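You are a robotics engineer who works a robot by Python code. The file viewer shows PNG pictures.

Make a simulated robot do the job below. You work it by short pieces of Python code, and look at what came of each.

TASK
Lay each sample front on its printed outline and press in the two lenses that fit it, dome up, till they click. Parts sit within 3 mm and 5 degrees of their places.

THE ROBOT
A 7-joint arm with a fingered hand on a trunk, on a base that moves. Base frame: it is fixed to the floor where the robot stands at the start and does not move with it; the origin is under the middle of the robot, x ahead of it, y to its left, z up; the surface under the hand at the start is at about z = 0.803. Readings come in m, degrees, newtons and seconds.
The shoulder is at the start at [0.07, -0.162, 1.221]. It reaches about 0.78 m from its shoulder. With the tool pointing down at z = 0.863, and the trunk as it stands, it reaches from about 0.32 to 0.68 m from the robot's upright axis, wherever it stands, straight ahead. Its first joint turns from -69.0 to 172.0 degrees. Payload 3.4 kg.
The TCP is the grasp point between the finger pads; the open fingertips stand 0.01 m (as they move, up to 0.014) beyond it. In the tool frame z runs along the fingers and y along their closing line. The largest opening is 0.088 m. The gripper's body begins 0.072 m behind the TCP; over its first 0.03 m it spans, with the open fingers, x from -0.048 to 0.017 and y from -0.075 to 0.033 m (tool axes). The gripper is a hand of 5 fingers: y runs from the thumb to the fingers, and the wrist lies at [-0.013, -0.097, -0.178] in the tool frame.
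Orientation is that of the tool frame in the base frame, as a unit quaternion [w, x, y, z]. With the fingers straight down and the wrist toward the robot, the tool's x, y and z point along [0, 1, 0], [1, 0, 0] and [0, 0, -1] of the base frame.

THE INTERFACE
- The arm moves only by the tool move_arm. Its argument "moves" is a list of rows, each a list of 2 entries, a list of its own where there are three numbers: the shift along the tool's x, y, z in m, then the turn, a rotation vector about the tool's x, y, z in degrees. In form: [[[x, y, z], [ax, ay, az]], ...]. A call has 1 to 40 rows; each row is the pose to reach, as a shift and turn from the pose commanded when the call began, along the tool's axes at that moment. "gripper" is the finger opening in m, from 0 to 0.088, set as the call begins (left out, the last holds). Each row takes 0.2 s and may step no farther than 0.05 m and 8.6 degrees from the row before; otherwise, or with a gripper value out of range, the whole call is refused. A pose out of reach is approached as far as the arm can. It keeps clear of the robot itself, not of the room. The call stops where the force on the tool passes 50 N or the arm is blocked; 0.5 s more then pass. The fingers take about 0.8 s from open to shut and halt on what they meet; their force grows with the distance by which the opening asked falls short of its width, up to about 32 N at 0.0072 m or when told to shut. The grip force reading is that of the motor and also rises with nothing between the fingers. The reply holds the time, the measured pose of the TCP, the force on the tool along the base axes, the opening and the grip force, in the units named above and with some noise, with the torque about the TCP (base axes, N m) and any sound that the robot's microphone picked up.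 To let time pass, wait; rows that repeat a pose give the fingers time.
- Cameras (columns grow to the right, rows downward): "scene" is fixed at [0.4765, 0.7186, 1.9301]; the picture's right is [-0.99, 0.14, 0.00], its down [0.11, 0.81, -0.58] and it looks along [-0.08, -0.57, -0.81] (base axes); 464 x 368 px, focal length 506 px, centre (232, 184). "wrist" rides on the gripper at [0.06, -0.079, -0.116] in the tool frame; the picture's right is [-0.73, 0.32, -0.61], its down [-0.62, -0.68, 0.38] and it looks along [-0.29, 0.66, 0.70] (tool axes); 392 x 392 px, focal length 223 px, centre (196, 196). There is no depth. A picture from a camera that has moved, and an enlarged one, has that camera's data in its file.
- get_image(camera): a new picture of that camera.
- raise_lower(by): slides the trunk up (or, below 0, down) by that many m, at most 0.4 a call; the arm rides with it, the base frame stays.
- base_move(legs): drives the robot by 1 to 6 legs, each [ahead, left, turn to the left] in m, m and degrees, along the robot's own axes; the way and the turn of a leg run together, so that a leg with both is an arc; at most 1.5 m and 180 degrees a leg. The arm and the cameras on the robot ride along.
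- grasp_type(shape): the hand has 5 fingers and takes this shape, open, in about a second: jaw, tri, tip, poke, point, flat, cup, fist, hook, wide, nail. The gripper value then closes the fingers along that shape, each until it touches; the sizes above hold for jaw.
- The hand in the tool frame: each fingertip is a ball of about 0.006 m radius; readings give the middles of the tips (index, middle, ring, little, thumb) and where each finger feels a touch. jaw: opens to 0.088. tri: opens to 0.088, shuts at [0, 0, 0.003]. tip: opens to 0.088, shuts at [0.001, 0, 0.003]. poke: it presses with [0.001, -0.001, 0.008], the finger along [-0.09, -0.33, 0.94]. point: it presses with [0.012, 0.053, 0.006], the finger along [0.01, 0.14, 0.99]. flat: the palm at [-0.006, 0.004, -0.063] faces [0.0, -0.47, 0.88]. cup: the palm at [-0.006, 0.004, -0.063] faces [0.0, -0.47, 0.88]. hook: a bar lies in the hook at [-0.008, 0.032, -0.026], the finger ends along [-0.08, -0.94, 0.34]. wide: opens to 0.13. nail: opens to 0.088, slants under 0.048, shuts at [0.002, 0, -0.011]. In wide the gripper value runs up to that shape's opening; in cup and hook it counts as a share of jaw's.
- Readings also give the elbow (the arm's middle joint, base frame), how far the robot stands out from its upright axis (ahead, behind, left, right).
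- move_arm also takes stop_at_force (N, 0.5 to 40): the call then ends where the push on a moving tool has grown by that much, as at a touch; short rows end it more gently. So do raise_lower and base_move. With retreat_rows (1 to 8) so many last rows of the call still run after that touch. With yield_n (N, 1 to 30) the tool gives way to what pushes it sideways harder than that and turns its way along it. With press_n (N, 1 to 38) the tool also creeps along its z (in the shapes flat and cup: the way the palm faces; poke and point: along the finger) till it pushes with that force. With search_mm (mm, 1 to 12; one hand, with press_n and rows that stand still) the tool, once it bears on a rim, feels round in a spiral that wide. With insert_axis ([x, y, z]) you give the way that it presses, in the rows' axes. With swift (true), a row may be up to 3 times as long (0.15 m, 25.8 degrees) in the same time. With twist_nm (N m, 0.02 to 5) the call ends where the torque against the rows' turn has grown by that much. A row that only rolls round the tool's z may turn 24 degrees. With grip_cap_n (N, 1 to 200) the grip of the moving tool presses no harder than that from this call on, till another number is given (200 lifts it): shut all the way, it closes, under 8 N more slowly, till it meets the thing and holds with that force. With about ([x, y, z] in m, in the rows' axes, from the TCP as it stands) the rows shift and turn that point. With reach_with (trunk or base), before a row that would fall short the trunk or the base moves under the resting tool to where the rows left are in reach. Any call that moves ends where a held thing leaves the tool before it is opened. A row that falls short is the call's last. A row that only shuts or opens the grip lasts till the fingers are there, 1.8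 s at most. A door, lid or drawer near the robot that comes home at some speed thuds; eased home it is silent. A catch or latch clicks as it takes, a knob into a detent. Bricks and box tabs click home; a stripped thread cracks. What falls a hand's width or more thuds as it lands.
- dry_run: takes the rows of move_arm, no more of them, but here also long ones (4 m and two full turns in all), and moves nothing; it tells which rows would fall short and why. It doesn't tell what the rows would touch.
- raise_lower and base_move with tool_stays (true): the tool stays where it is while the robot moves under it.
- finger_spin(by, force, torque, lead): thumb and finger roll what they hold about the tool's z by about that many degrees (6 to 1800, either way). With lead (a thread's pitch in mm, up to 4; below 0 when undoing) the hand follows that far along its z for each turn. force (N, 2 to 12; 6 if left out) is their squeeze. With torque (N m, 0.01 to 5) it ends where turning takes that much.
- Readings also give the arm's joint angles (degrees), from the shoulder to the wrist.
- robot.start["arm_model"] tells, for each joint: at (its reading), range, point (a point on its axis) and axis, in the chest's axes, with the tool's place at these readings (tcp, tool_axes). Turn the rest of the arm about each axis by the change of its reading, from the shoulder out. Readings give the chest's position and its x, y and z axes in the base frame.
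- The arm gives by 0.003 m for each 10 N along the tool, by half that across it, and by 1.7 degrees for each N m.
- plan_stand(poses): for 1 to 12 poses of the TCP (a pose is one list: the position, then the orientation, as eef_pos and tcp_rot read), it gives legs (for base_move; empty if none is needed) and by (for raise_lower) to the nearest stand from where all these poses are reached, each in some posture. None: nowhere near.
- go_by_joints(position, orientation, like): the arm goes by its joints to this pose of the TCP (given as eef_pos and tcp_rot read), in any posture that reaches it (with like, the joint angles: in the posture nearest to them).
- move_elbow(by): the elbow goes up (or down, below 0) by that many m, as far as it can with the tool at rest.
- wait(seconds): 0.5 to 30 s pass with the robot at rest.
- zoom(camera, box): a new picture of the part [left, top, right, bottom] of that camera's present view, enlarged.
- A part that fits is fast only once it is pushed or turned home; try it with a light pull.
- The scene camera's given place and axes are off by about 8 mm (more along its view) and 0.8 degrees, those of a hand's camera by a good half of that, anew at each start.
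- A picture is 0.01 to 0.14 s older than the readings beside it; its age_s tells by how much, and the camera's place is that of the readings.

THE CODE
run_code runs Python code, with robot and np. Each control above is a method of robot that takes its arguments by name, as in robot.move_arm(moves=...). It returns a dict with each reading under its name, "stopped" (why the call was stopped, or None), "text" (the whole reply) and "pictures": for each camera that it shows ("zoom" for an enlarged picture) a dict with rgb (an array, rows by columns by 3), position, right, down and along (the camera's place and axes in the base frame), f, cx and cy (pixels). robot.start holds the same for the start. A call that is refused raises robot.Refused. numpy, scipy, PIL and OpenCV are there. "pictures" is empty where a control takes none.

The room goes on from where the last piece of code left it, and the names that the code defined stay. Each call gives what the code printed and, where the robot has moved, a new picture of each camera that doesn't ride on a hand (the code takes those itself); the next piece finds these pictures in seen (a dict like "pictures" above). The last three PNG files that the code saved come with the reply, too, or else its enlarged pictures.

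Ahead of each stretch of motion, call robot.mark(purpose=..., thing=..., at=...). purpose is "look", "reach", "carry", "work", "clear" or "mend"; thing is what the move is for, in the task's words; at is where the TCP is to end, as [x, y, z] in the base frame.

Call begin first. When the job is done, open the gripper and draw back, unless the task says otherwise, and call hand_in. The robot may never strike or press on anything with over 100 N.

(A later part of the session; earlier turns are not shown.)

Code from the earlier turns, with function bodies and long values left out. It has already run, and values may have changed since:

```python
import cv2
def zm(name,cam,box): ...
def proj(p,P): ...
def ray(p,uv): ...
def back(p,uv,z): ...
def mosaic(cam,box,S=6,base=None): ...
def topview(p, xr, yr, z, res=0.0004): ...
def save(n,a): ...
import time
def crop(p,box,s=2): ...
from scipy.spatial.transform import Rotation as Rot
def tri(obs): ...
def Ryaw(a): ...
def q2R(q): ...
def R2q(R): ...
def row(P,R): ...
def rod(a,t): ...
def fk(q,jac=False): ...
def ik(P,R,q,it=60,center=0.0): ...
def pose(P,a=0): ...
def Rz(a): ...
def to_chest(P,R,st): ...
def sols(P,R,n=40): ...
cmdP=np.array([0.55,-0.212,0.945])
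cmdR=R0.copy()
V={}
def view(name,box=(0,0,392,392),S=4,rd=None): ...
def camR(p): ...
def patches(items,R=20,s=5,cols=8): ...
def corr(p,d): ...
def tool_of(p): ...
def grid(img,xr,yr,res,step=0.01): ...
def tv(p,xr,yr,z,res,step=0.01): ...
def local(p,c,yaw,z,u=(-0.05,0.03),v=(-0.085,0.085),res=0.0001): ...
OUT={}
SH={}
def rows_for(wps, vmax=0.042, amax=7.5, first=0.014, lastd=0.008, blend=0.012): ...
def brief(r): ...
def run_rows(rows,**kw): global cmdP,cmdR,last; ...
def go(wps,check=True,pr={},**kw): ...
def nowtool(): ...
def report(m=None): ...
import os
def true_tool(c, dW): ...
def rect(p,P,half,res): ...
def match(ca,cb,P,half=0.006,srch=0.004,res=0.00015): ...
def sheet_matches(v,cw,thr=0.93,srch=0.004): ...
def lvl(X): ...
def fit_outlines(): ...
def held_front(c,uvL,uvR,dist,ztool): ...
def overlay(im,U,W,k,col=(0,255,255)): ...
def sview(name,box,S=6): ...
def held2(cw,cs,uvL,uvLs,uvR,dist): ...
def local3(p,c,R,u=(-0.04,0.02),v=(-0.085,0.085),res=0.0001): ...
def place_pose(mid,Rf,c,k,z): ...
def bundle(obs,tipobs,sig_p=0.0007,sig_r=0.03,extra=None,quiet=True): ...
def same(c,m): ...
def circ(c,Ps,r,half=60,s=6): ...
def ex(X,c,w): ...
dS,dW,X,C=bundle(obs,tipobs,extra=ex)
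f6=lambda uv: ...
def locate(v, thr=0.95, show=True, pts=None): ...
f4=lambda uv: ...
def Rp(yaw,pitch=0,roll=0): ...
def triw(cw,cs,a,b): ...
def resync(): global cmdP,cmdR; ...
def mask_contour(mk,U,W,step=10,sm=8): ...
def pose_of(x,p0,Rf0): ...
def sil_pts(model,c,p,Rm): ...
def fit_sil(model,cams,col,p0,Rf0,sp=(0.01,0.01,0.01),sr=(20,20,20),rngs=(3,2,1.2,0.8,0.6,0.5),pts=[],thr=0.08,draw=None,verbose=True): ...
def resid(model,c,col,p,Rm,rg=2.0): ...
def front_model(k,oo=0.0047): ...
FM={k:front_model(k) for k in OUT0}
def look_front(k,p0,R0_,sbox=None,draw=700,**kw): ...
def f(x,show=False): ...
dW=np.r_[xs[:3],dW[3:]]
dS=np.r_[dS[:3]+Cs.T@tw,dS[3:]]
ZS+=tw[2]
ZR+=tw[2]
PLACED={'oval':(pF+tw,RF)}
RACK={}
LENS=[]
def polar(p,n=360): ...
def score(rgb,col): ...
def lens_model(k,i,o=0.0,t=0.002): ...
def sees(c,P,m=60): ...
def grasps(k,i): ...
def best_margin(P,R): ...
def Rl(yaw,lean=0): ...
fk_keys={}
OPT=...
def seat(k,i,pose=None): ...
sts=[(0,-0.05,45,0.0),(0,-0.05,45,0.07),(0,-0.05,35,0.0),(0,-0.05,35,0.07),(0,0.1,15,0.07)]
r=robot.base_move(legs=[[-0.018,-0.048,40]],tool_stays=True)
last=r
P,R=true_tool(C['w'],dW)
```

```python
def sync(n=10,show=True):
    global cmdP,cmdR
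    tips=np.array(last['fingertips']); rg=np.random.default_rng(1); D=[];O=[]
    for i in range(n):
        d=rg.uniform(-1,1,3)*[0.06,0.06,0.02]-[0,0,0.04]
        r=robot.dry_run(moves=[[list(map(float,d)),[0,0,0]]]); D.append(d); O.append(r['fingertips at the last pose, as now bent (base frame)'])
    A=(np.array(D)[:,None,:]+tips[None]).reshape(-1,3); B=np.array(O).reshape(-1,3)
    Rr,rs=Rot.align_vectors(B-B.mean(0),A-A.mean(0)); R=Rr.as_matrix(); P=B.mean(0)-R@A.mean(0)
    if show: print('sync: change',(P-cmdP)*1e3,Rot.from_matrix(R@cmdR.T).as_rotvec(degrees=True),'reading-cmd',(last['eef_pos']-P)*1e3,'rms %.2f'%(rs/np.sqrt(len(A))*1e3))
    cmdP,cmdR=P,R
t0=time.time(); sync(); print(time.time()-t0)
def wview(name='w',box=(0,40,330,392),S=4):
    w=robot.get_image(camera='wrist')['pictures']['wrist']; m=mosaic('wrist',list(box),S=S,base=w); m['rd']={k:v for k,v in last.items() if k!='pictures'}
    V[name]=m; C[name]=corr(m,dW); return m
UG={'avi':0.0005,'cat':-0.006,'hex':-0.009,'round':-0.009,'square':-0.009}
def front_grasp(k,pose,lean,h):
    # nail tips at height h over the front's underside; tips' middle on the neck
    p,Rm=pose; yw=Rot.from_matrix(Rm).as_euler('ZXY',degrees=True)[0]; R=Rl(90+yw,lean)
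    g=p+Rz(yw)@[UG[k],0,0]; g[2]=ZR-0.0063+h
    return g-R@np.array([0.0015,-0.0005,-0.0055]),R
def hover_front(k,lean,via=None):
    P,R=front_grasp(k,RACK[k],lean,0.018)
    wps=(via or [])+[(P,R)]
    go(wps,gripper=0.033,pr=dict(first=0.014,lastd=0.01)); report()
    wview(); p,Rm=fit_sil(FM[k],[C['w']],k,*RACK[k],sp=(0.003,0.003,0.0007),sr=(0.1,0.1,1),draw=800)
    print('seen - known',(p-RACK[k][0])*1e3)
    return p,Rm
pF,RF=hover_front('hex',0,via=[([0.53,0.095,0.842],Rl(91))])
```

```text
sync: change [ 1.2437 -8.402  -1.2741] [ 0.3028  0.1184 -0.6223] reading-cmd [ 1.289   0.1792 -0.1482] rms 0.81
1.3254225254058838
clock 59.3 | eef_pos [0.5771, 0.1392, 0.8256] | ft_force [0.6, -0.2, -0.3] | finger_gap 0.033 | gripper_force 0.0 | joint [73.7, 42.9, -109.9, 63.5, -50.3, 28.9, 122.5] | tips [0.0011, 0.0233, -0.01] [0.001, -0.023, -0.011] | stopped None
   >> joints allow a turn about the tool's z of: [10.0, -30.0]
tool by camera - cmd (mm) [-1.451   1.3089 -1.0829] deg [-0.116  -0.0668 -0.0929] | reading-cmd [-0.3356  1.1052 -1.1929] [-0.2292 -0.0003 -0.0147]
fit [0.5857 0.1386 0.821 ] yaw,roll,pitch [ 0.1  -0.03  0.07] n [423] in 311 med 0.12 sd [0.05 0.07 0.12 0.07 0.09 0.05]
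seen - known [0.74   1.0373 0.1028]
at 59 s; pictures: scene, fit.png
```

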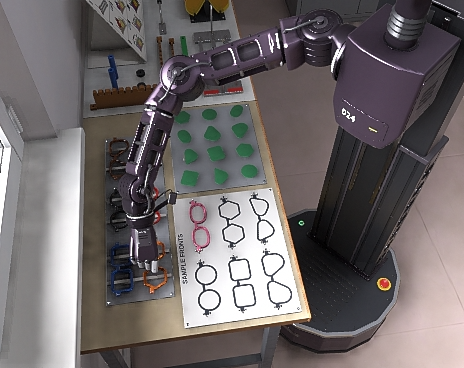

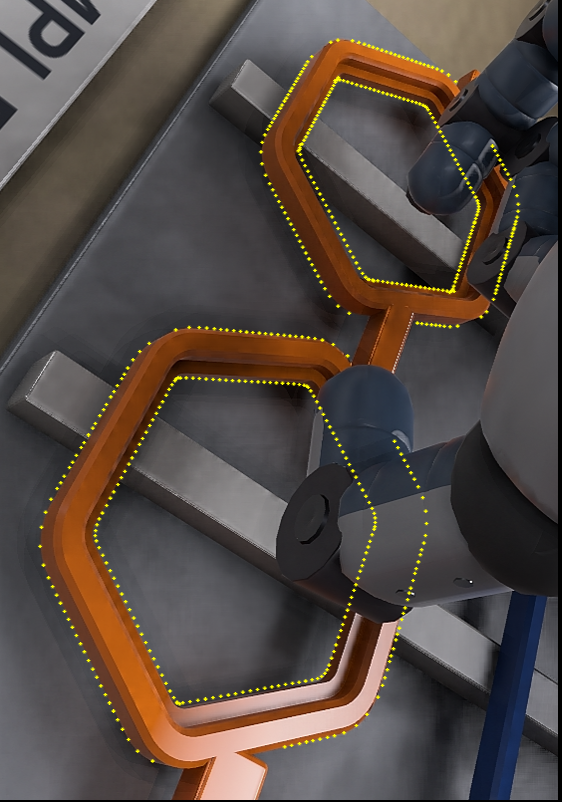

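```python
def take_front(k,pose,lean,h=0.0002,cap=5):
    Pg,Rg=front_grasp(k,pose,lean,h); P,R=true_tool(C['w'],dW)
    go([(cmdP+Pg-P,Rg@R.T@cmdR)],pr=dict(first=0.007,lastd=0.003))
    wview(); p,Rm=fit_sil(FM[k],[C['w']],k,*pose,sp=(0.003,0.003,0.002),sr=(0.1,0.1,1)); P,R=true_tool(C['w'],dW)
    e=P-(Pg+p-pose[0]); print('tool - wanted (mm)',e*1e3)
    return e
e=take_front('hex',(pF,RF),0)
if abs(e[2])<0.0012 and np.linalg.norm(e[:2])<0.003:
    run_rows([row(cmdP,cmdR)],gripper=0.0,grip_cap_n=5)
    wview(); pH,RH=fit_sil(FM['hex'],[C['w']],'hex',pF,RF,draw=800); P,R=true_tool(C['w'],dW); print('in tool',R.T@(pH-P))
```

```text
clock 61.2 | eef_pos [0.5788, 0.1362, 0.8091] | ft_force [0.6, -0.3, -0.9] | finger_gap 0.033 | gripper_force 0.2 | joint [70.3, 41.4, -107.4, 59.2, -48.6, 29.6, 118.5] | tips [0.0011, 0.0233, -0.01] [0.001, -0.023, -0.011] | stopped None
   >> joints allow a turn about the tool's z of: [10.0, -30.0]
fit [0.5857 0.1371 0.8203] yaw,roll,pitch [ 0.01 -0.07  0.1 ] n [362] in 288 med 0.09 sd [0.05 0.07 0.1  0.07 0.09 0.06]
tool - wanted (mm) [ 0.6508 -0.9609  0.1373]
clock 62.6 | eef_pos [0.5789, 0.1361, 0.8094] | ft_force [0.0, 0.1, 0.5] | finger_gap 0.0192 | gripper_force 3.0 | joint [70.4, 41.4, -107.4, 59.2, -48.6, 29.7, 118.5] | tips [0.0023, 0.0145, -0.0102] [0.0015, -0.0178, -0.011] | stopped None
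   >> mean force: [-0.18, 0.08, 0.31]
   >> touch: [[0.0011, 0.0124, -0.0047], -, -, -, [0.001, -0.0125, -0.0053]]
   >> joints allow a turn about the tool's z of: [10.0, -30.0]
fit [0.5868 0.1359 0.8201] yaw,roll,pitch [-1.64 -0.12  0.7 ] n [366] in 291 med 0.09 sd [0.05 0.08 0.1  0.1  0.24 0.06]
in tool [-0.008  -0.0006 -0.0114]
at 63 s; pictures: scene, fit.png
```

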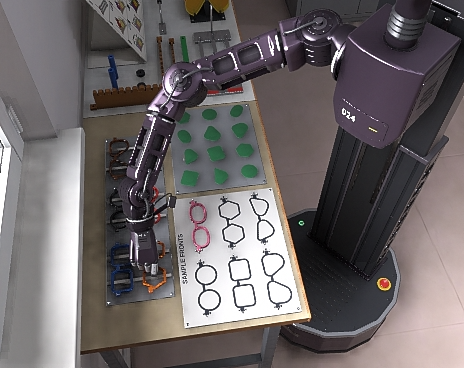

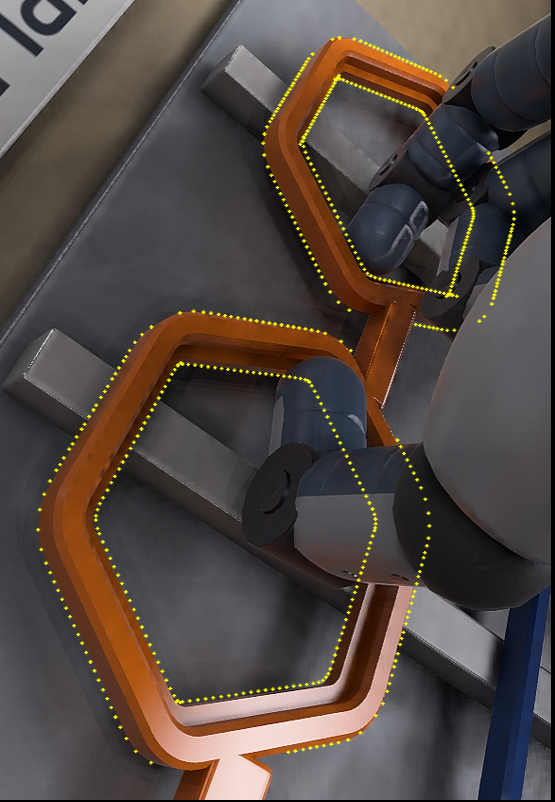

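```python
def carry_front(k,name,pH,RH,zh=0.0135,lift=0.026):
    P1,R1=place_pose(pH,RH,C['w'],k,ZS+0.0063+zh)
    P,R=true_tool(C['w'],dW); P1=P1+(P-cmdP)*[1,1,0.5]   # the present following error does not carry over
    robot.mark(purpose='carry',thing=name,at=[float(P1[0]),float(P1[1]),float(P1[2]-zh)])
    zc=cmdP[2]+lift; d=P1-cmdP; d[2]=0; d/=np.linalg.norm(d)
    go([(np.r_[cmdP[:2],zc-0.004],cmdR),(np.r_[(cmdP+d*0.04)[:2],zc+0.002],cmdR),(np.r_[(P1-d*0.03)[:2],zc-0.002],R1),(P1,R1)],pr=dict(first=0.005,lastd=0.007,blend=0.007)); report()
    return look_front(k,np.r_[OUT[k][0],ZS+0.0063+zh],Rz(OUT[k][1]))
def look_front(k,p0,R0_,draw=700,**kw):
    wview(); locate('w')
    uv=proj(corr(robot.start['pictures']['scene'],dS),p0); sview('s1',(int(uv[0]-39),int(uv[1]-38),int(uv[0]+39),int(uv[1]+38)))
    p,Rm=fit_sil(FM[k],[C['w'],C['s1']],k,p0,R0_,draw=draw,rngs=(5,3,2,1.2,0.8,0.6,0.5),**kw)
    print('off outline (mm)',(p[:2]-OUT[k][0])*1e3,'underside over sheet %.1f'%((p[2]-0.0068-ZS)*1e3)); return p,Rm
pF,RF=carry_front('hex','orange (hexagonal) sample front',pH,RH)
```

```text
clock 67.7 | eef_pos [0.3753, 0.0435, 0.8172] | ft_force [-0.2, 0.4, -0.5] | finger_gap 0.018 | gripper_force 5.7 | joint [-8.0, 41.1, -13.6, 120.3, -127.9, 63.3, 153.6] | tips [0.0023, 0.0145, -0.0102] [0.0021, -0.0174, -0.0111] | stopped None
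   >> touch: [[0.0015, 0.0127, -0.0047], -, -, -, [0.0017, -0.0132, -0.005]]
   >> joints allow a turn about the tool's z of: [30.0, -230.0]
tool by camera - cmd (mm) [0.375  0.2981 0.4358] deg [-0.0325 -0.053  -0.2762] | reading-cmd [ 0.0293  0.6281 -0.529 ] [ 0.0126 -0.1698 -0.1857]
locate w 23 pts [-0.6794  0.3423 -0.3298] [-0.003   0.0473 -0.024 ] sd [0.1348 0.0622 0.0746] rms 0.40053209234812964
fit [0.3828 0.0416 0.8299] yaw,roll,pitch [-1.18 -0.25 -2.52] n [380, 251] in 432 med 0.11 sd [0.03 0.03 0.06 0.07 0.18 0.04]
off outline (mm) [-0.3304 -0.8513] underside over sheet 14.3
at 68 s; pictures: scene, fit.png
```

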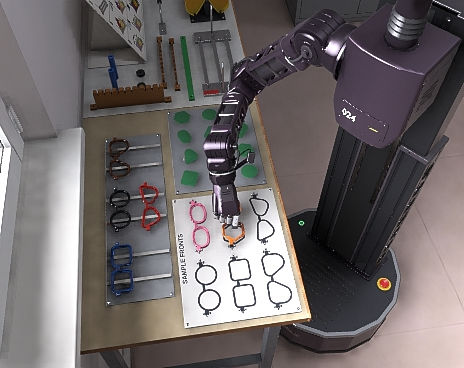

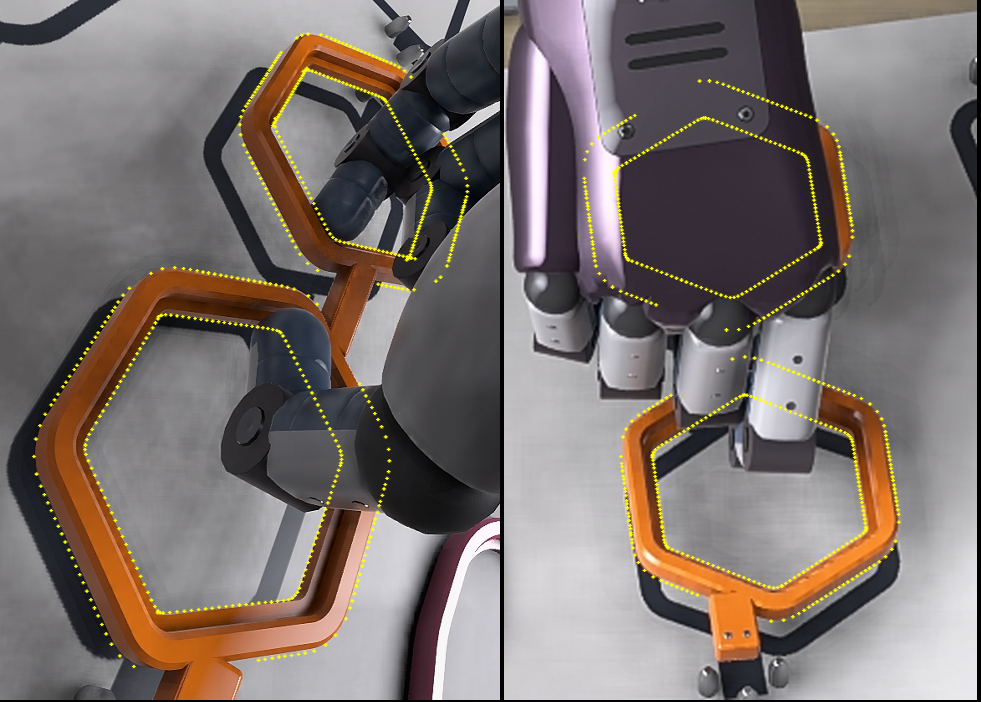

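```python
print(last['elbow'])
def set_front(k,pF,RF,gap=0.0012):
    P1,R1=place_pose(pF,RF,C['w'],k,ZS+0.0068+0.0105); P2,R2=place_pose(pF,RF,C['w'],k,ZS+0.0068+gap)
    run_rows([row(P1,R1),row(P1*0.6+P2*0.4,R1),row(P1*0.2+P2*0.8,R1),row(P2,R1)])
    return look_front(k,np.r_[OUT[k][0],ZS+0.0068+gap],Rz(OUT[k][1]))
pF,RF=set_front('hex',pF,RF)
```

```text
[0.2777, -0.2855, 0.9822]
clock 68.8 | eef_pos [0.3749, 0.043, 0.8041] | ft_force [1.7, 1.4, 0.7] | finger_gap 0.0183 | gripper_force 4.7 | joint [-6.7, 40.7, -14.8, 116.0, -123.8, 62.5, 149.8] | tips [0.0023, 0.0145, -0.0102] [0.0021, -0.0174, -0.0111] | stopped None
   >> touch: [[0.0019, 0.0123, -0.0049], -, -, -, [0.0018, -0.0132, -0.0057]]
   >> joints allow a turn about the tool's z of: [40.0, -240.0]
locate w 18 pts [1.5709 0.0875 0.9536] [ 0.0345  0.0193 -0.0295] sd [0.1323 0.0843 0.159 ] rms 0.35477708057844726
fit [0.3825 0.0427 0.8158] yaw,roll,pitch [-0.05 -0.2   0.29] n [380, 284] in 467 med 0.12 sd [0.03 0.03 0.06 0.07 0.18 0.04]
off outline (mm) [-0.5534  0.2266] underside over sheet 0.2
at 69 s; pictures: scene, fit.png
```

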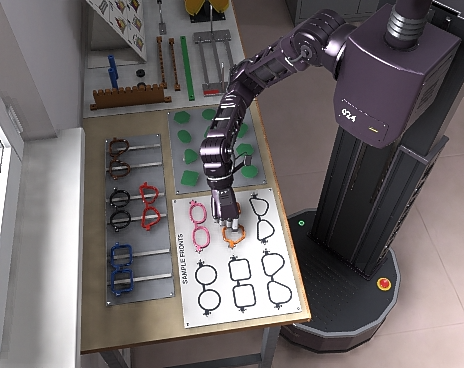

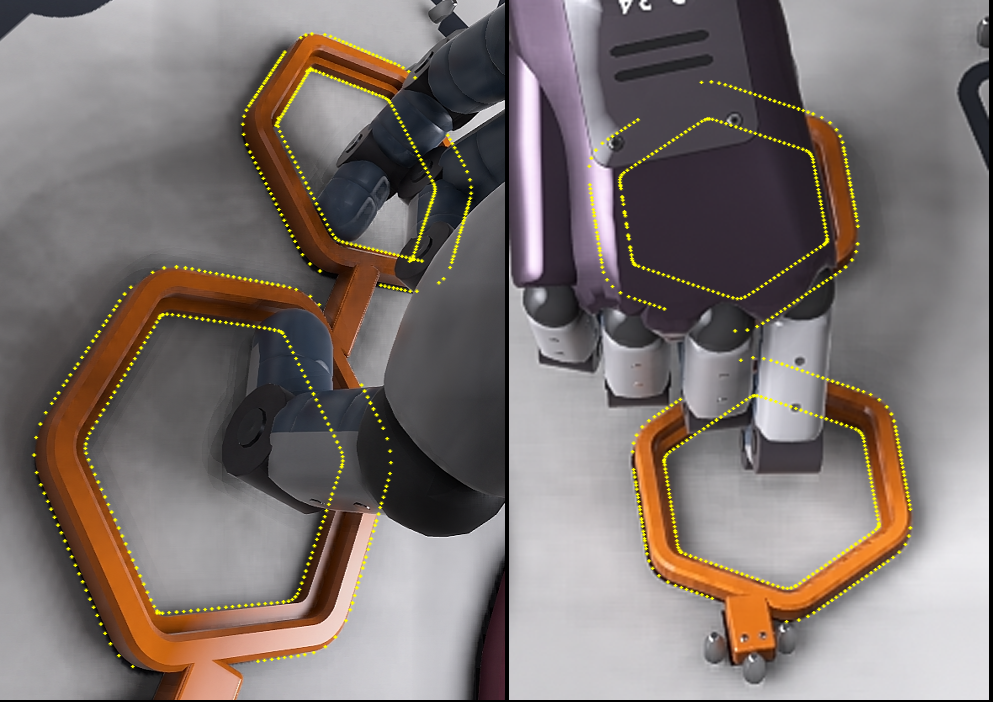

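```python
def release_and_hover(k_done,name_done,k,name,lean,via=[]):
    global PLACED
    robot.mark(purpose='clear',thing=name_done,at=[float(cmdP[0]),float(cmdP[1]),float(cmdP[2]+0.025)])
    run_rows([row(cmdP,cmdR)],gripper=0.033)
    P,R=front_grasp(k,RACK[k],lean,0.018)
    robot.mark(purpose='reach',thing=name,at=[float(P[0]),float(P[1]),float(P[2]-0.018)])
    d=P-cmdP; d[2]=0; d/=np.linalg.norm(d)
    v=[(cmdP+[0,0,0.022],cmdR),(np.r_[(cmdP+d*0.04)[:2],0.838],cmdR),(np.r_[(P-d*0.035)[:2],0.838],R)]
    out=hover_front(k,lean,via=v); print('elbow',last['elbow'])
    uv=proj(corr(robot.start['pictures']['scene'],dS),np.r_[OUT[k_done][0],ZS]); sview('s2',(int(uv[0]-39),int(uv[1]-38),int(uv[0]+39),int(uv[1]+38)))
    PLACED[k_done]=fit_sil(FM[k_done],[C['s2']],k_done,np.r_[OUT[k_done][0],ZS+0.0068],Rz(OUT[k_done][1]),sp=(0.003,0.003,0.0001),sr=(0.1,0.1,2)); print('placed off (mm)',(PLACED[k_done][0][:2]-OUT[k_done][0])*1e3)
    save('placed',V['s2']['rgb'])
    return out
pF,RF=release_and_hover('hex','orange (hexagonal) sample front','square','blue (square) sample front',12)
```

```text
clock 70.2 | eef_pos [0.3744, 0.0427, 0.8041] | ft_force [0.0, -0.3, -0.1] | finger_gap 0.0345 | gripper_force 0.0 | joint [-6.7, 40.7, -14.8, 116.1, -123.9, 62.6, 149.8] | tips [0.0013, 0.0228, -0.0116] [0.0004, -0.0243, -0.0117] | stopped None
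   >> mean force: [0.69, 0.08, 0.18]
   >> joints allow a turn about the tool's z of: [40.0, -240.0]
clock 73.4 | eef_pos [0.6576, 0.1376, 0.8254] | ft_force [0.0, -0.5, 0.1] | finger_gap 0.0341 | gripper_force 0.0 | joint [46.8, 25.5, -21.9, 41.8, -118.2, 57.8, 109.7] | tips [0.0013, 0.0228, -0.0116] [0.001, -0.0229, -0.0118] | stopped None
   >> joints allow a turn about the tool's z of: [40.0, -10.0]
tool by camera - cmd (mm) [-0.0695 -1.0442 -2.104 ] deg [-0.2821 -0.0631 -0.2046] | reading-cmd [ 0.8587 -1.0168 -1.825 ] [-0.342  -0.0606 -0.2191]
fit [0.6628 0.1383 0.8207] yaw,roll,pitch [0.18 0.05 0.05] n [500] in 307 med 0.14 sd [0.08 0.07 0.11 0.07 0.08 0.07]
seen - known [-0.3561  0.1981 -0.1883]
elbow [0.4051, -0.0844, 1.0489]
fit [0.3827 0.0424 0.8156] yaw,roll,pitch [0.2  0.06 0.02] n [528] in 331 med 0.11 sd [0.03 0.07 0.1  0.06 0.09 0.04]
placed off (mm) [-0.3851 -0.0789]
at 73 s; pictures: scene, fit.png, placed.png
```

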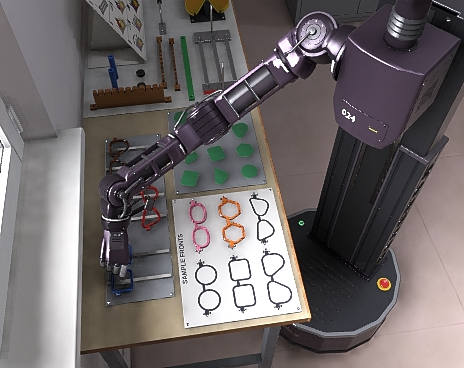

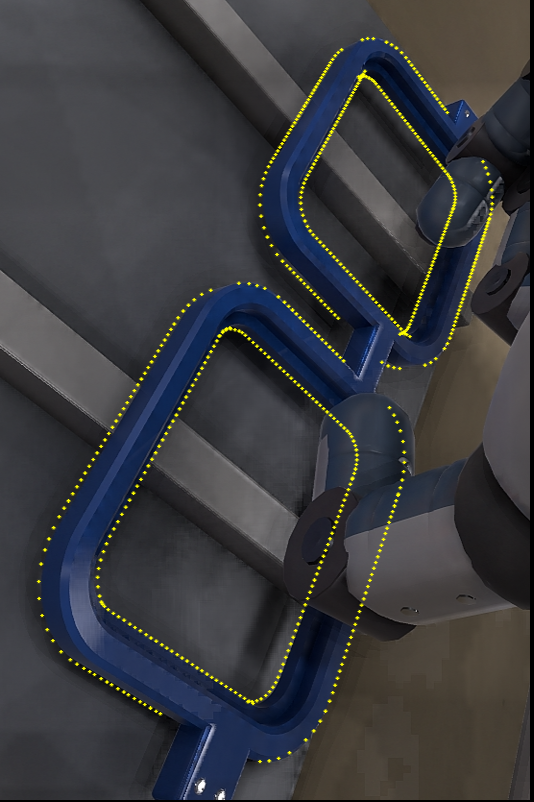

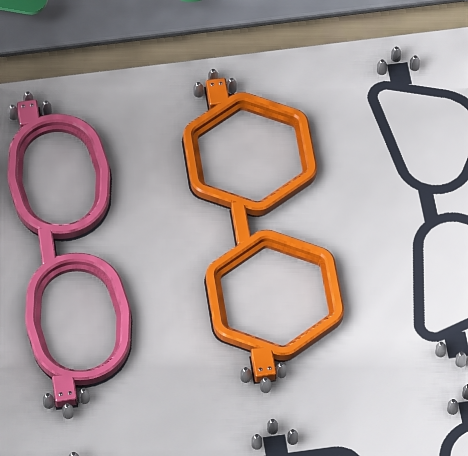

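```python
def grip_front(k,pose,lean,h):
    e=take_front(k,pose,lean,h)
    if not(-0.0016<e[2]<0.0011 and np.linalg.norm(e[:2])<0.003): print('NOT CLOSED'); return None
    run_rows([row(cmdP,cmdR)],gripper=0.0,grip_cap_n=5)
    wview(); pH,RH=fit_sil(FM[k],[C['w']],k,*pose,draw=700); P,R=true_tool(C['w'],dW); print('in tool',R.T@(pH-P)); return pH,RH
H=grip_front('square',(pF,RF),12,0.0004)
```

```text
clock 74.5 | eef_pos [0.6573, 0.1392, 0.8104] | ft_force [1.0, -0.6, -0.4] | finger_gap 0.0341 | gripper_force 0.1 | joint [47.5, 24.1, -21.4, 36.7, -116.7, 55.5, 105.4] | tips [0.0013, 0.0228, -0.0116] [0.001, -0.0229, -0.0118] | stopped None
   >> joints allow a turn about the tool's z of: [40.0, -10.0]
fit [0.663  0.1381 0.8204] yaw,roll,pitch [0.28 0.09 0.11] n [453] in 286 med 0.12 sd [0.08 0.07 0.09 0.07 0.08 0.09]
tool - wanted (mm) [-0.2836 -0.1094  1.5785]
NOT CLOSED
at 75 s; pictures: scene, 1367_zoom.png, 1368_zoom.png, 1369_zoom.png
```

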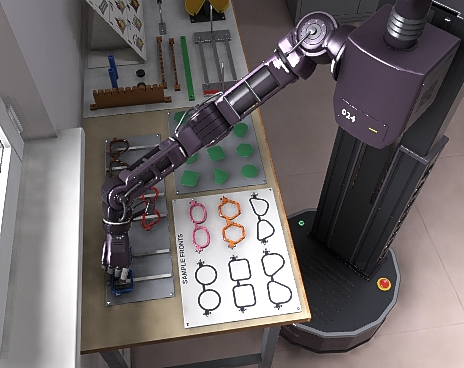

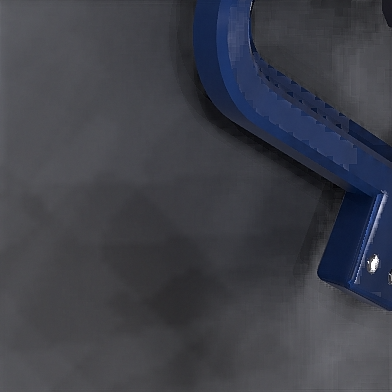

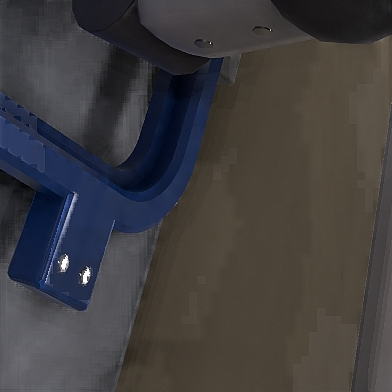

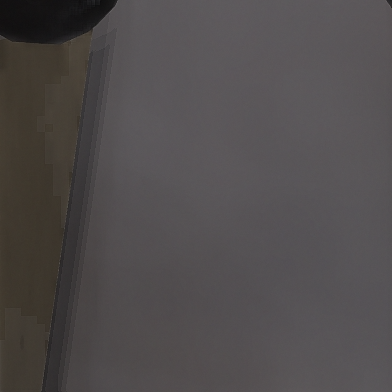

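```python
def close_front(k,pose,e):
    c=-e*[0,0,1.1] if abs(e[2])>0.0007 else np.zeros(3)
    run_rows([row(cmdP+c,cmdR)]*(6 if c.any() else 1),gripper=0.0,grip_cap_n=5)
    wview(); pH,RH=fit_sil(FM[k],[C['w']],k,*pose,draw=700); P,R=true_tool(C['w'],dW); print('in tool',R.T@(pH-P)); return pH,RH
def grip_front(k,pose,lean,h):
    e=take_front(k,pose,lean,h)
    if not(abs(e[2])<0.0025 and np.linalg.norm(e[:2])<0.003): print('NOT CLOSED'); return None
    return close_front(k,pose,e)
H=close_front('square',(pF,RF),np.array([0,0,0.0016]))
```

```text
clock 76.2 | eef_pos [0.6575, 0.139, 0.8109] | ft_force [0.1, 0.0, 2.2] | finger_gap 0.0156 | gripper_force 4.5 | joint [47.4, 24.1, -21.4, 36.9, -116.7, 55.5, 105.6] | tips [0.0026, 0.0132, -0.01] [0.0011, -0.0171, -0.011] | stopped None
   >> mean force: [0.26, -0.13, 1.05]
   >> touch: [[-0.0004, 0.0093, -0.0048], -, -, -, [-0.0007, -0.013, -0.0052]]
   >> joints allow a turn about the tool's z of: [40.0, -10.0]
fit [0.6621 0.1371 0.8205] yaw,roll,pitch [0.68 0.24 0.54] n [465] in 284 med 0.11 sd [0.09 0.08 0.1  0.1  0.13 0.1 ]
in tool [-0.009  -0.0011 -0.0076]
at 76 s; pictures: scene, fit.png
```

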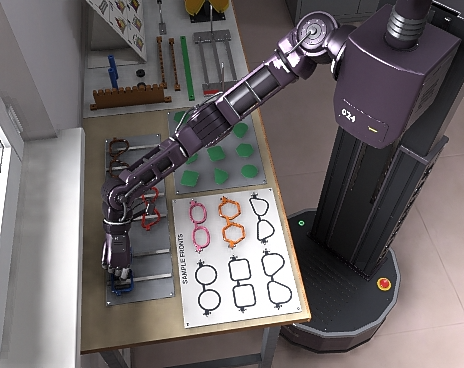

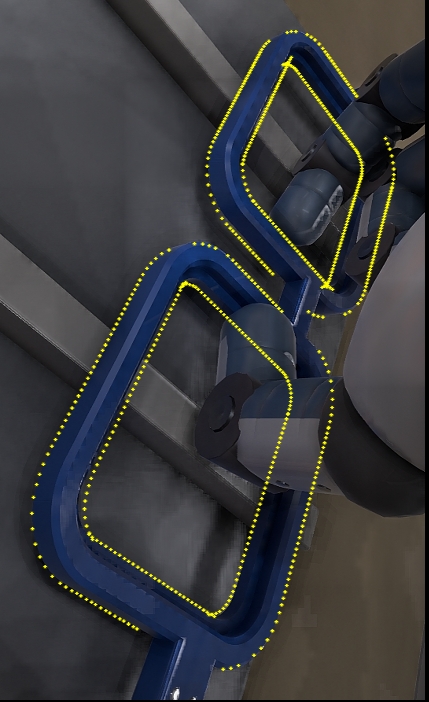

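```python
robot.mark(purpose='carry',thing='blue (square) sample front',at=[0.376,0.213,0.806])
run_rows([row(cmdP+[0,0,z],cmdR) for z in (0.003,0.006,0.009)])
wview(); pH,RH=fit_sil(FM['square'],[C['w']],'square',H[0]+[0,0,0.007],H[1],draw=700); P,R=true_tool(C['w'],dW); print('in tool',R.T@(pH-P))
```

```text
clock 77.3 | eef_pos [0.6577, 0.1393, 0.8191] | ft_force [0.3, -0.3, 0.7] | finger_gap 0.0152 | gripper_force 5.0 | joint [46.9, 24.9, -21.7, 39.7, -117.2, 56.6, 107.8] | tips [0.0026, 0.0132, -0.01] [0.0011, -0.0171, -0.011] | stopped None
   >> touch: [[-0.0009, 0.01, -0.0047], -, -, -, [-0.0017, -0.0133, -0.0041]]
   >> joints allow a turn about the tool's z of: [40.0, -10.0]
fit [0.6634 0.1364 0.8285] yaw,roll,pitch [ 0.22 -0.31 -3.69] n [467] in 266 med 0.15 sd [0.09 0.08 0.11 0.11 0.15 0.1 ]
in tool [-0.0086 -0.0012 -0.0082]
at 77 s; pictures: scene, fit.png
```

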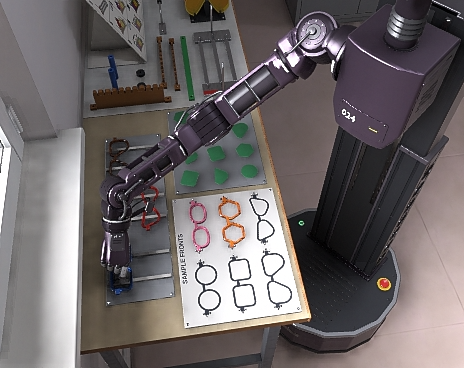

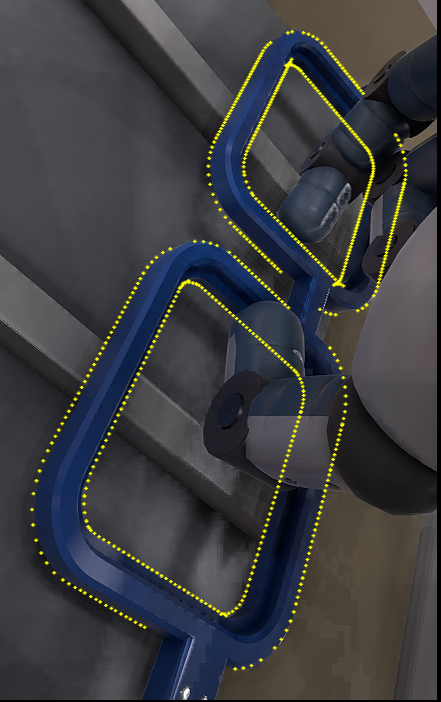

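```python
pF,RF=carry_front('square','blue (square) sample front',pH,RH,lift=0.016); print(last['elbow'])
```

```text
clock 80.8 | eef_pos [0.3777, 0.212, 0.8185] | ft_force [0.1, -0.5, -0.3] | finger_gap 0.0152 | gripper_force 4.6 | joint [15.9, 18.2, -32.3, 104.4, -152.7, 69.3, 162.2] | tips [0.0026, 0.0132, -0.01] [0.0011, -0.0171, -0.011] | stopped None
   >> touch: [[-0.0028, 0.009, -0.0055], -, -, -, [-0.0024, -0.013, -0.0052]]
   >> joints allow a turn about the tool's z of: [10.0, -320.0]
tool by camera - cmd (mm) [ 1.1663 -1.2481 -1.0823] deg [-0.4345  0.0255  0.2001] | reading-cmd [ 2.4577 -1.9252 -0.9213] [-0.4176 -0.0208  0.2835]
locate w 8 pts [-0.6064 -0.4892 -0.0896] [ 0.0032  0.0001 -0.0074] sd [0.0969 0.0848 0.0866] rms 0.5432535842714774
fit [0.3822 0.2112 0.8287] yaw,roll,pitch [ 0.74 -0.5  -5.09] n [456, 231] in 382 med 0.14 sd [0.04 0.05 0.06 0.1  0.15 0.07]
off outline (mm) [-0.3285 -1.4423] underside over sheet 13.1
[0.2882, -0.1302, 0.9422]
at 81 s; pictures: scene, fit.png
```

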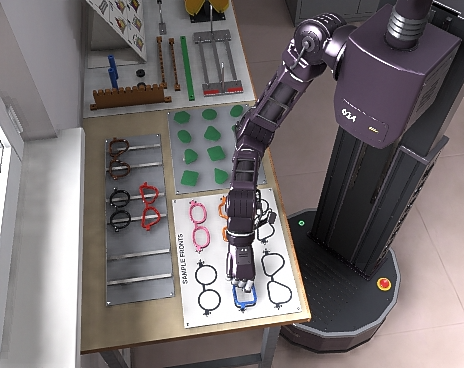

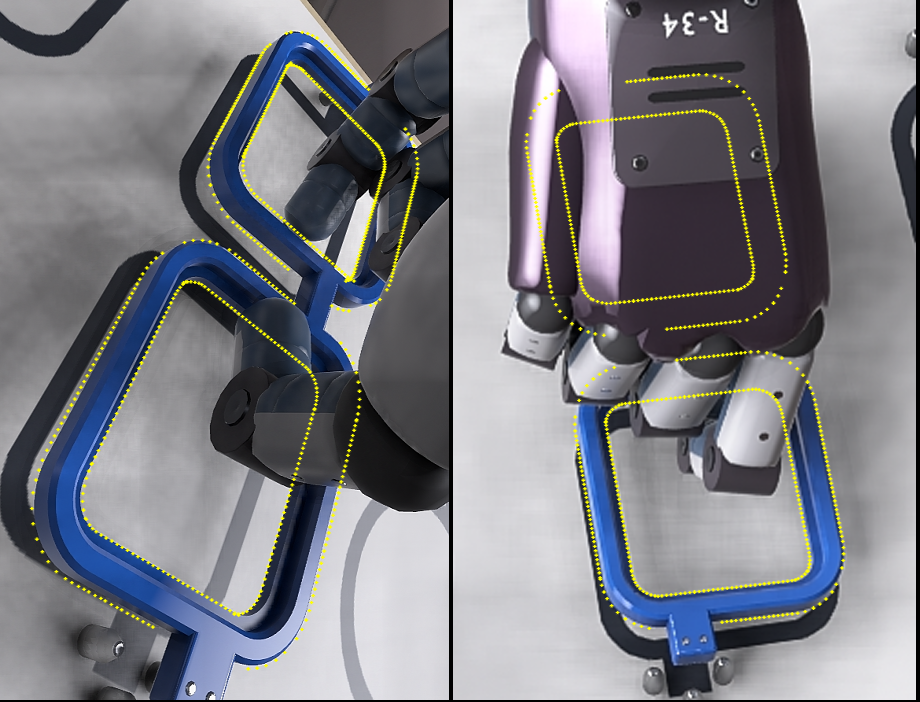

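```python
import inspect
pF,RF=set_front('square',pF,RF)
```

```text
clock 82.0 | eef_pos [0.3752, 0.2151, 0.807] | ft_force [-0.2, -1.7, 0.2] | finger_gap 0.0152 | gripper_force 5.2 | joint [16.0, 17.5, -30.6, 100.3, -147.6, 67.6, 161.0] | tips [0.0026, 0.0132, -0.01] [0.0011, -0.0171, -0.011] | stopped None
   >> touch: [[-0.0019, 0.0099, -0.0051], -, -, -, [-0.0025, -0.0126, -0.0039]]
   >> joints allow a turn about the tool's z of: [10.0, -140.0]
locate w 9 pts [-0.2213 -0.2572  0.2613] [ 0.0093  0.0024 -0.0458] sd [0.0915 0.0852 0.0787] rms 0.6542021494700525
fit [0.382  0.2131 0.8166] yaw,roll,pitch [0.04 0.59 0.42] n [453, 246] in 442 med 0.12 sd [0.04 0.04 0.07 0.09 0.15 0.06]
off outline (mm) [-0.5211  0.4444] underside over sheet 1.0
at 82 s; pictures: scene, fit.png
```

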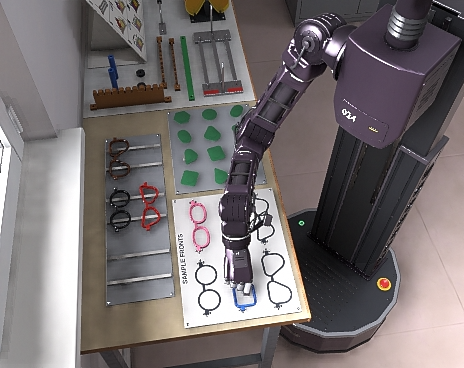

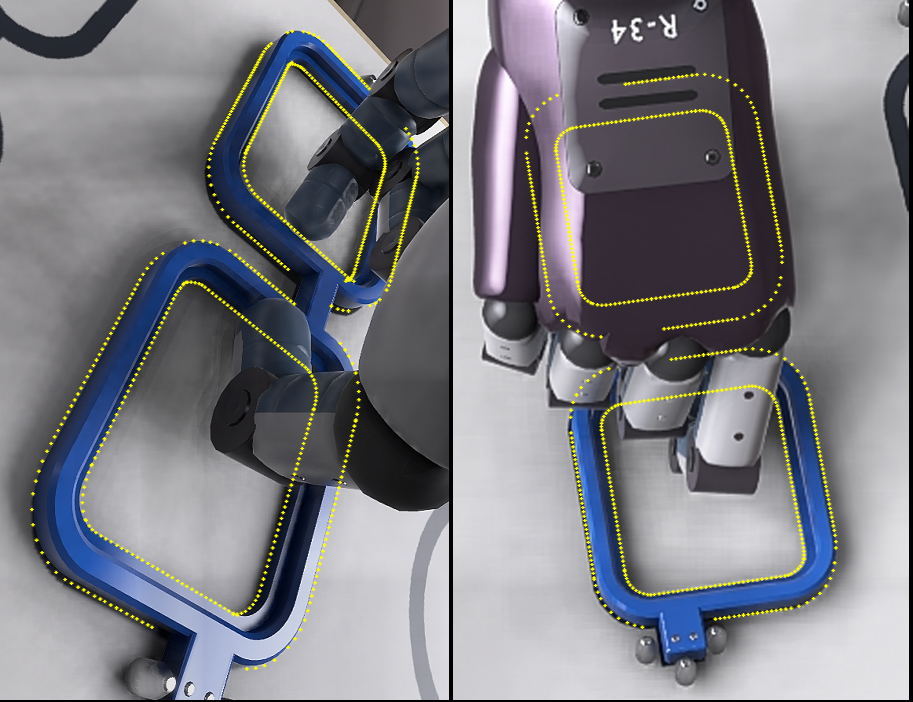

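```python
pF,RF=release_and_hover('square','blue (square) sample front','round','black (round) sample front',12)
```

```text
clock 83.4 | eef_pos [0.375, 0.215, 0.8065] | ft_force [-0.2, 0.1, 0.3] | finger_gap 0.0329 | gripper_force 0.0 | joint [15.9, 17.6, -30.6, 100.3, -147.6, 67.5, 161.0] | tips [0.001, 0.0221, -0.0096] [0.0008, -0.0229, -0.0107] | stopped None
   >> mean force: [0.02, -0.15, -0.15]
   >> joints allow a turn about the tool's z of: [10.0, -140.0]
clock 86.3 | eef_pos [0.657, -0.0305, 0.8275] | ft_force [0.1, 0.4, -0.4] | finger_gap 0.0329 | gripper_force 0.0 | joint [26.6, 44.7, -11.0, 60.0, -104.0, 63.9, 103.1] | tips [0.001, 0.0221, -0.0096] [0.0008, -0.0229, -0.0107] | stopped None
   >> joints allow a turn about the tool's z of: [60.0, -30.0]
tool by camera - cmd (mm) [-1.9575 -1.2541  0.4957] deg [-0.3521 -0.0604 -0.0959] | reading-cmd [-0.1634  0.4281  0.275 ] [-0.3539 -0.0606 -0.1139]
fit [ 0.6628 -0.0329  0.8201] yaw,roll,pitch [ 0.34  0.03 -0.  ] n [302] in 145 med 0.22 sd [0.11 0.1  0.13 0.09 0.09 0.11]
seen - known [-0.7962 -1.5023 -0.8018]
elbow [0.3888, -0.2175, 1.0375]
fit [0.3821 0.213  0.8156] yaw,roll,pitch [ 0.05  0.03 -0.03] n [610] in 492 med 0.07 sd [0.03 0.05 0.1  0.06 0.09 0.03]
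placed off (mm) [-0.3881  0.4131]
at 86 s; pictures: scene, fit.png, placed.png
```

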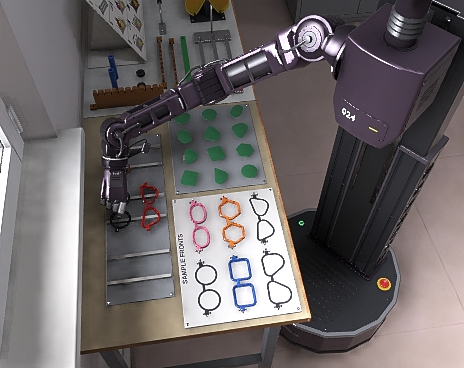

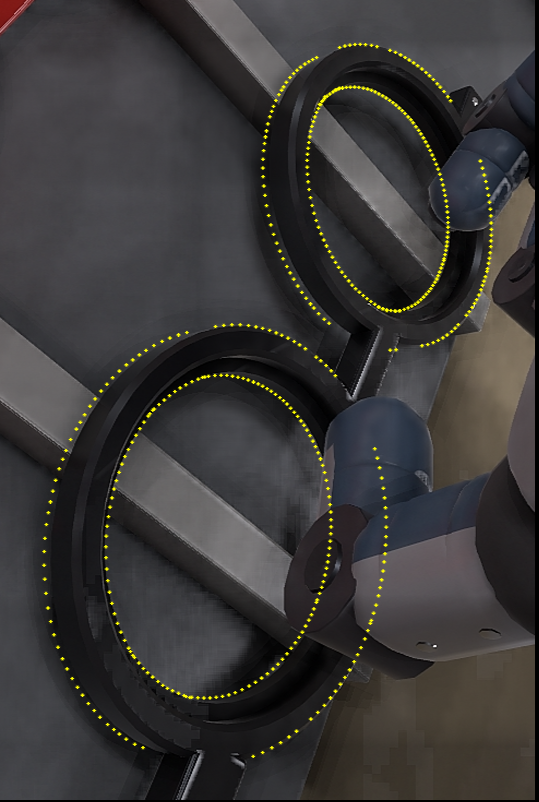

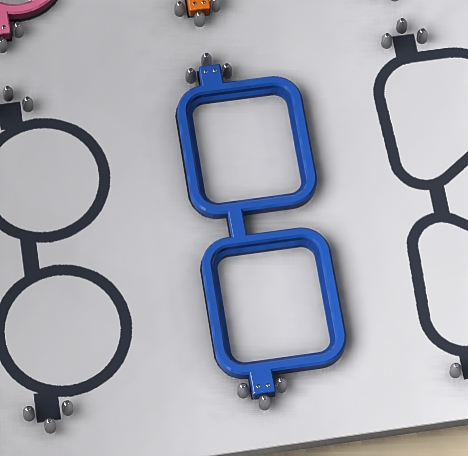

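```python
H=grip_front('round',(pF,RF),12,0.0)
```

```text
clock 87.4 | eef_pos [0.6573, -0.0325, 0.8101] | ft_force [0.2, 0.4, 0.3] | finger_gap 0.0329 | gripper_force 0.0 | joint [27.3, 42.9, -11.0, 54.9, -103.0, 62.3, 98.3] | tips [0.001, 0.0221, -0.0096] [0.0008, -0.0229, -0.0107] | stopped None
   >> joints allow a turn about the tool's z of: [60.0, -30.0]
fit [ 0.6622 -0.0333  0.8213] yaw,roll,pitch [-0.32  0.02 -0.02] n [268] in 110 med 0.34 sd [0.14 0.13 0.14 0.08 0.09 0.16]
tool - wanted (mm) [ 0.9191 -0.7385 -1.0887]
clock 89.1 | eef_pos [0.658, -0.0328, 0.8119] | ft_force [0.2, 0.0, 1.8] | finger_gap 0.0154 | gripper_force 2.7 | joint [27.3, 43.2, -11.0, 55.4, -103.0, 62.5, 98.8] | tips [0.0021, 0.0116, -0.0106] [0.0022, -0.0157, -0.0124] | stopped None
   >> mean force: [-0.22, 0.08, 1.05]
   >> touch: [[0.0038, 0.0087, -0.0055], -, -, -, [0.0013, -0.0119, -0.0066]]
   >> joints allow a turn about the tool's z of: [60.0, -30.0]
fit [ 0.6636 -0.0359  0.8203] yaw,roll,pitch [ 1.69  0.29 -0.73] n [263] in 137 med 0.19 sd [0.14 0.14 0.15 0.14 0.21 0.17]
in tool [-0.0086 -0.0022 -0.0073]
at 89 s; pictures: scene, fit.png
```

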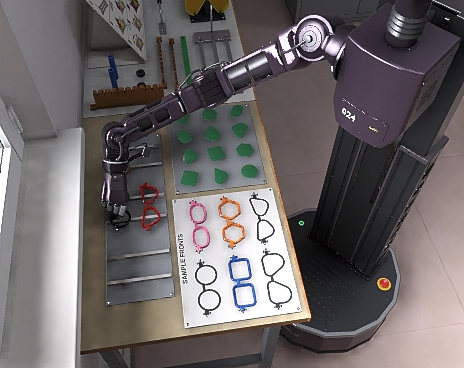

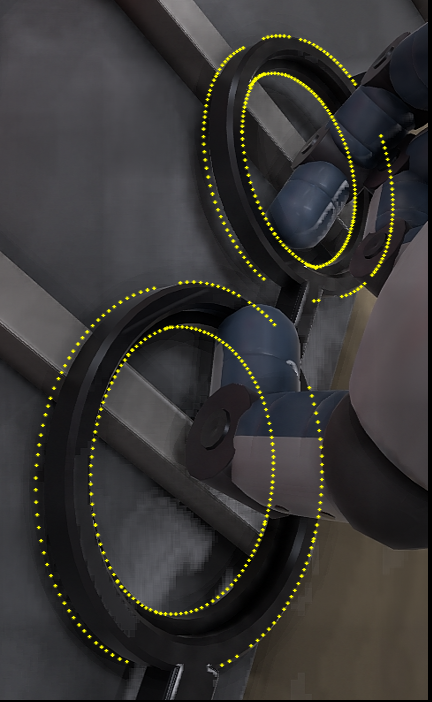

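```python
pF,RF=carry_front('round','black (round) sample front',*H)
```

```text
clock 92.6 | eef_pos [0.4599, 0.2158, 0.819] | ft_force [0.1, -0.5, -0.2] | finger_gap 0.0003 | gripper_force 0.0 | joint [23.5, 20.1, -29.2, 91.3, -146.7, 64.3, 154.2] | tips [0.0028, 0.0039, -0.0105] [0.0011, -0.009, -0.0109] | stopped stopped in row 13: the held thing left the tool; the commanded pose is now the measured one
   >> joints allow a turn about the tool's z of: [10.0, -100.0]
   >> stopped in row 13: the held thing left the tool; the commanded pose is now the measured one
tool by camera - cmd (mm) [ 1.5908 -0.8626 -0.9155] deg [-0.1204  0.0157 -0.0973] | reading-cmd [2.1706 0.5508 0.0081] [-0.274  -0.0306 -0.0964]
locate w 6 pts [0.2792 0.0039 0.214 ] [0.0006 0.0017 0.0014] sd [0.0954 0.1949 0.2803] rms 0.2616044919937017
fit [0.4634 0.2128 0.8252] yaw,roll,pitch [-4.39 -0.76  3.05] n [147, 201] in 119 med 0.38 sd [0.07 0.07 0.09 0.13 0.25 0.12]
off outline (mm) [-1.2092 -0.1642] underside over sheet 9.6
at 93 s; pictures: scene, fit.png
```

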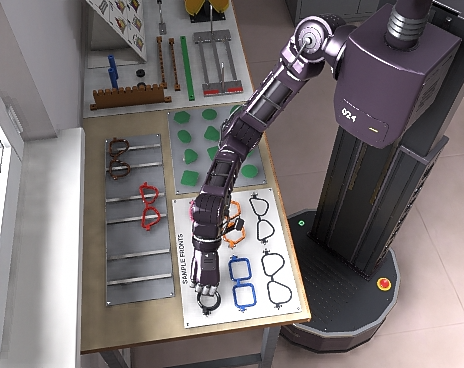

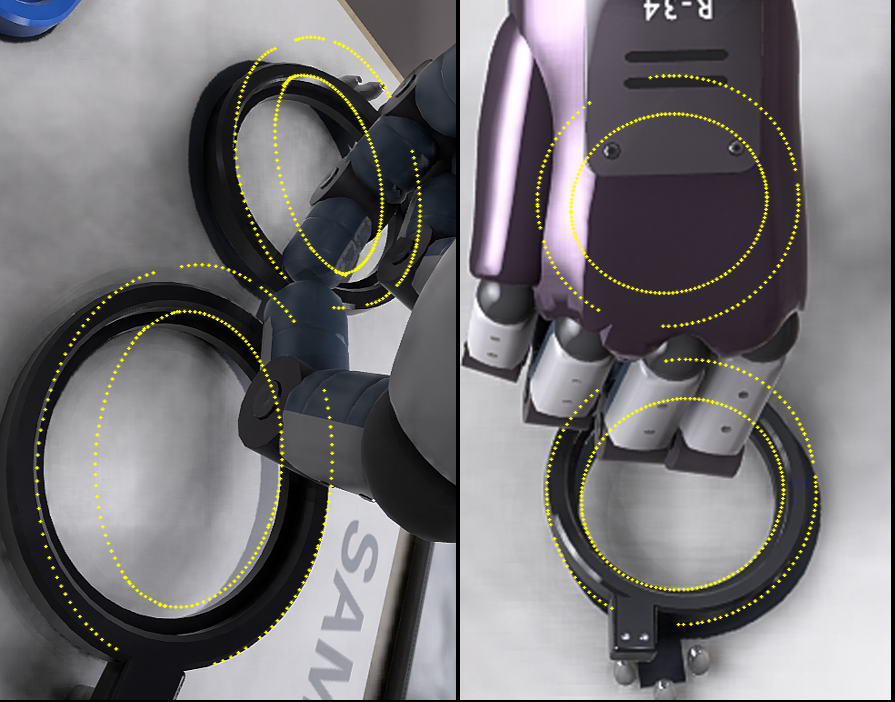

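```python
sync()
wview(box=(0,0,392,392),S=3); locate('w')
save('a',V['w']['rgb']); save('b',cv2.resize(V['s1']['rgb'],None,fx=2,fy=2,interpolation=cv2.INTER_CUBIC))
print(last['text'])
```

```text
sync: change [ 2.5889 -0.8202 -0.8104] [-0.4926 -0.1196 -0.1304] reading-cmd [-0.4183  1.371   0.8185] rms 0.66
locate w 5 pts [ 0.2824 -0.0544  0.1291] [0.001  0.0015 0.0013] sd [0.097  0.2445 0.3508] rms 0.32593194886336047
clock: 92.6
eef_pos: [0.4599, 0.2158, 0.819]
tcp_rot: [0.098, 0.01, 0.995, -0.003]
ft_force: [0.1, -0.5, -0.2]
torque: [-0.03, 0.02, 0.0]
finger_gap: 0.0003
gripper_force: 0.0
shape: nail
fingertips: [[0.0028, 0.0039, -0.0105], [-0.0074, -0.0035, -0.0404], [-0.021, -0.0065, -0.0461], [-0.0313, -0.0074, -0.0517], [0.0011, -0.009, -0.0109]]
joint angles: [23.5, 20.1, -29.2, 91.3, -146.7, 64.3, 154.2]
elbow: [0.3229, -0.1166, 0.9648]
joints allow a turn about the tool's z of: [10.0, -100.0]
trunk travel left (down, up): [-0.711, 0.229]
robot x, y, heading: [-0.0016, -0.0472, 38.9]
stands out: [0.567, 0.261, 0.261, 0.327]
chest position: [-0.0008, -0.0516, 1.2254]
chest axes: [[0.7772, 0.6293, -0.0006], [-0.6293, 0.7772, 0.0013], [0.0013, -0.0006, 1.0]]
stopped in row 13: the held thing left the tool; the commanded pose is now the measured one
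at 93 s; pictures: scene, a.png, b.png
```

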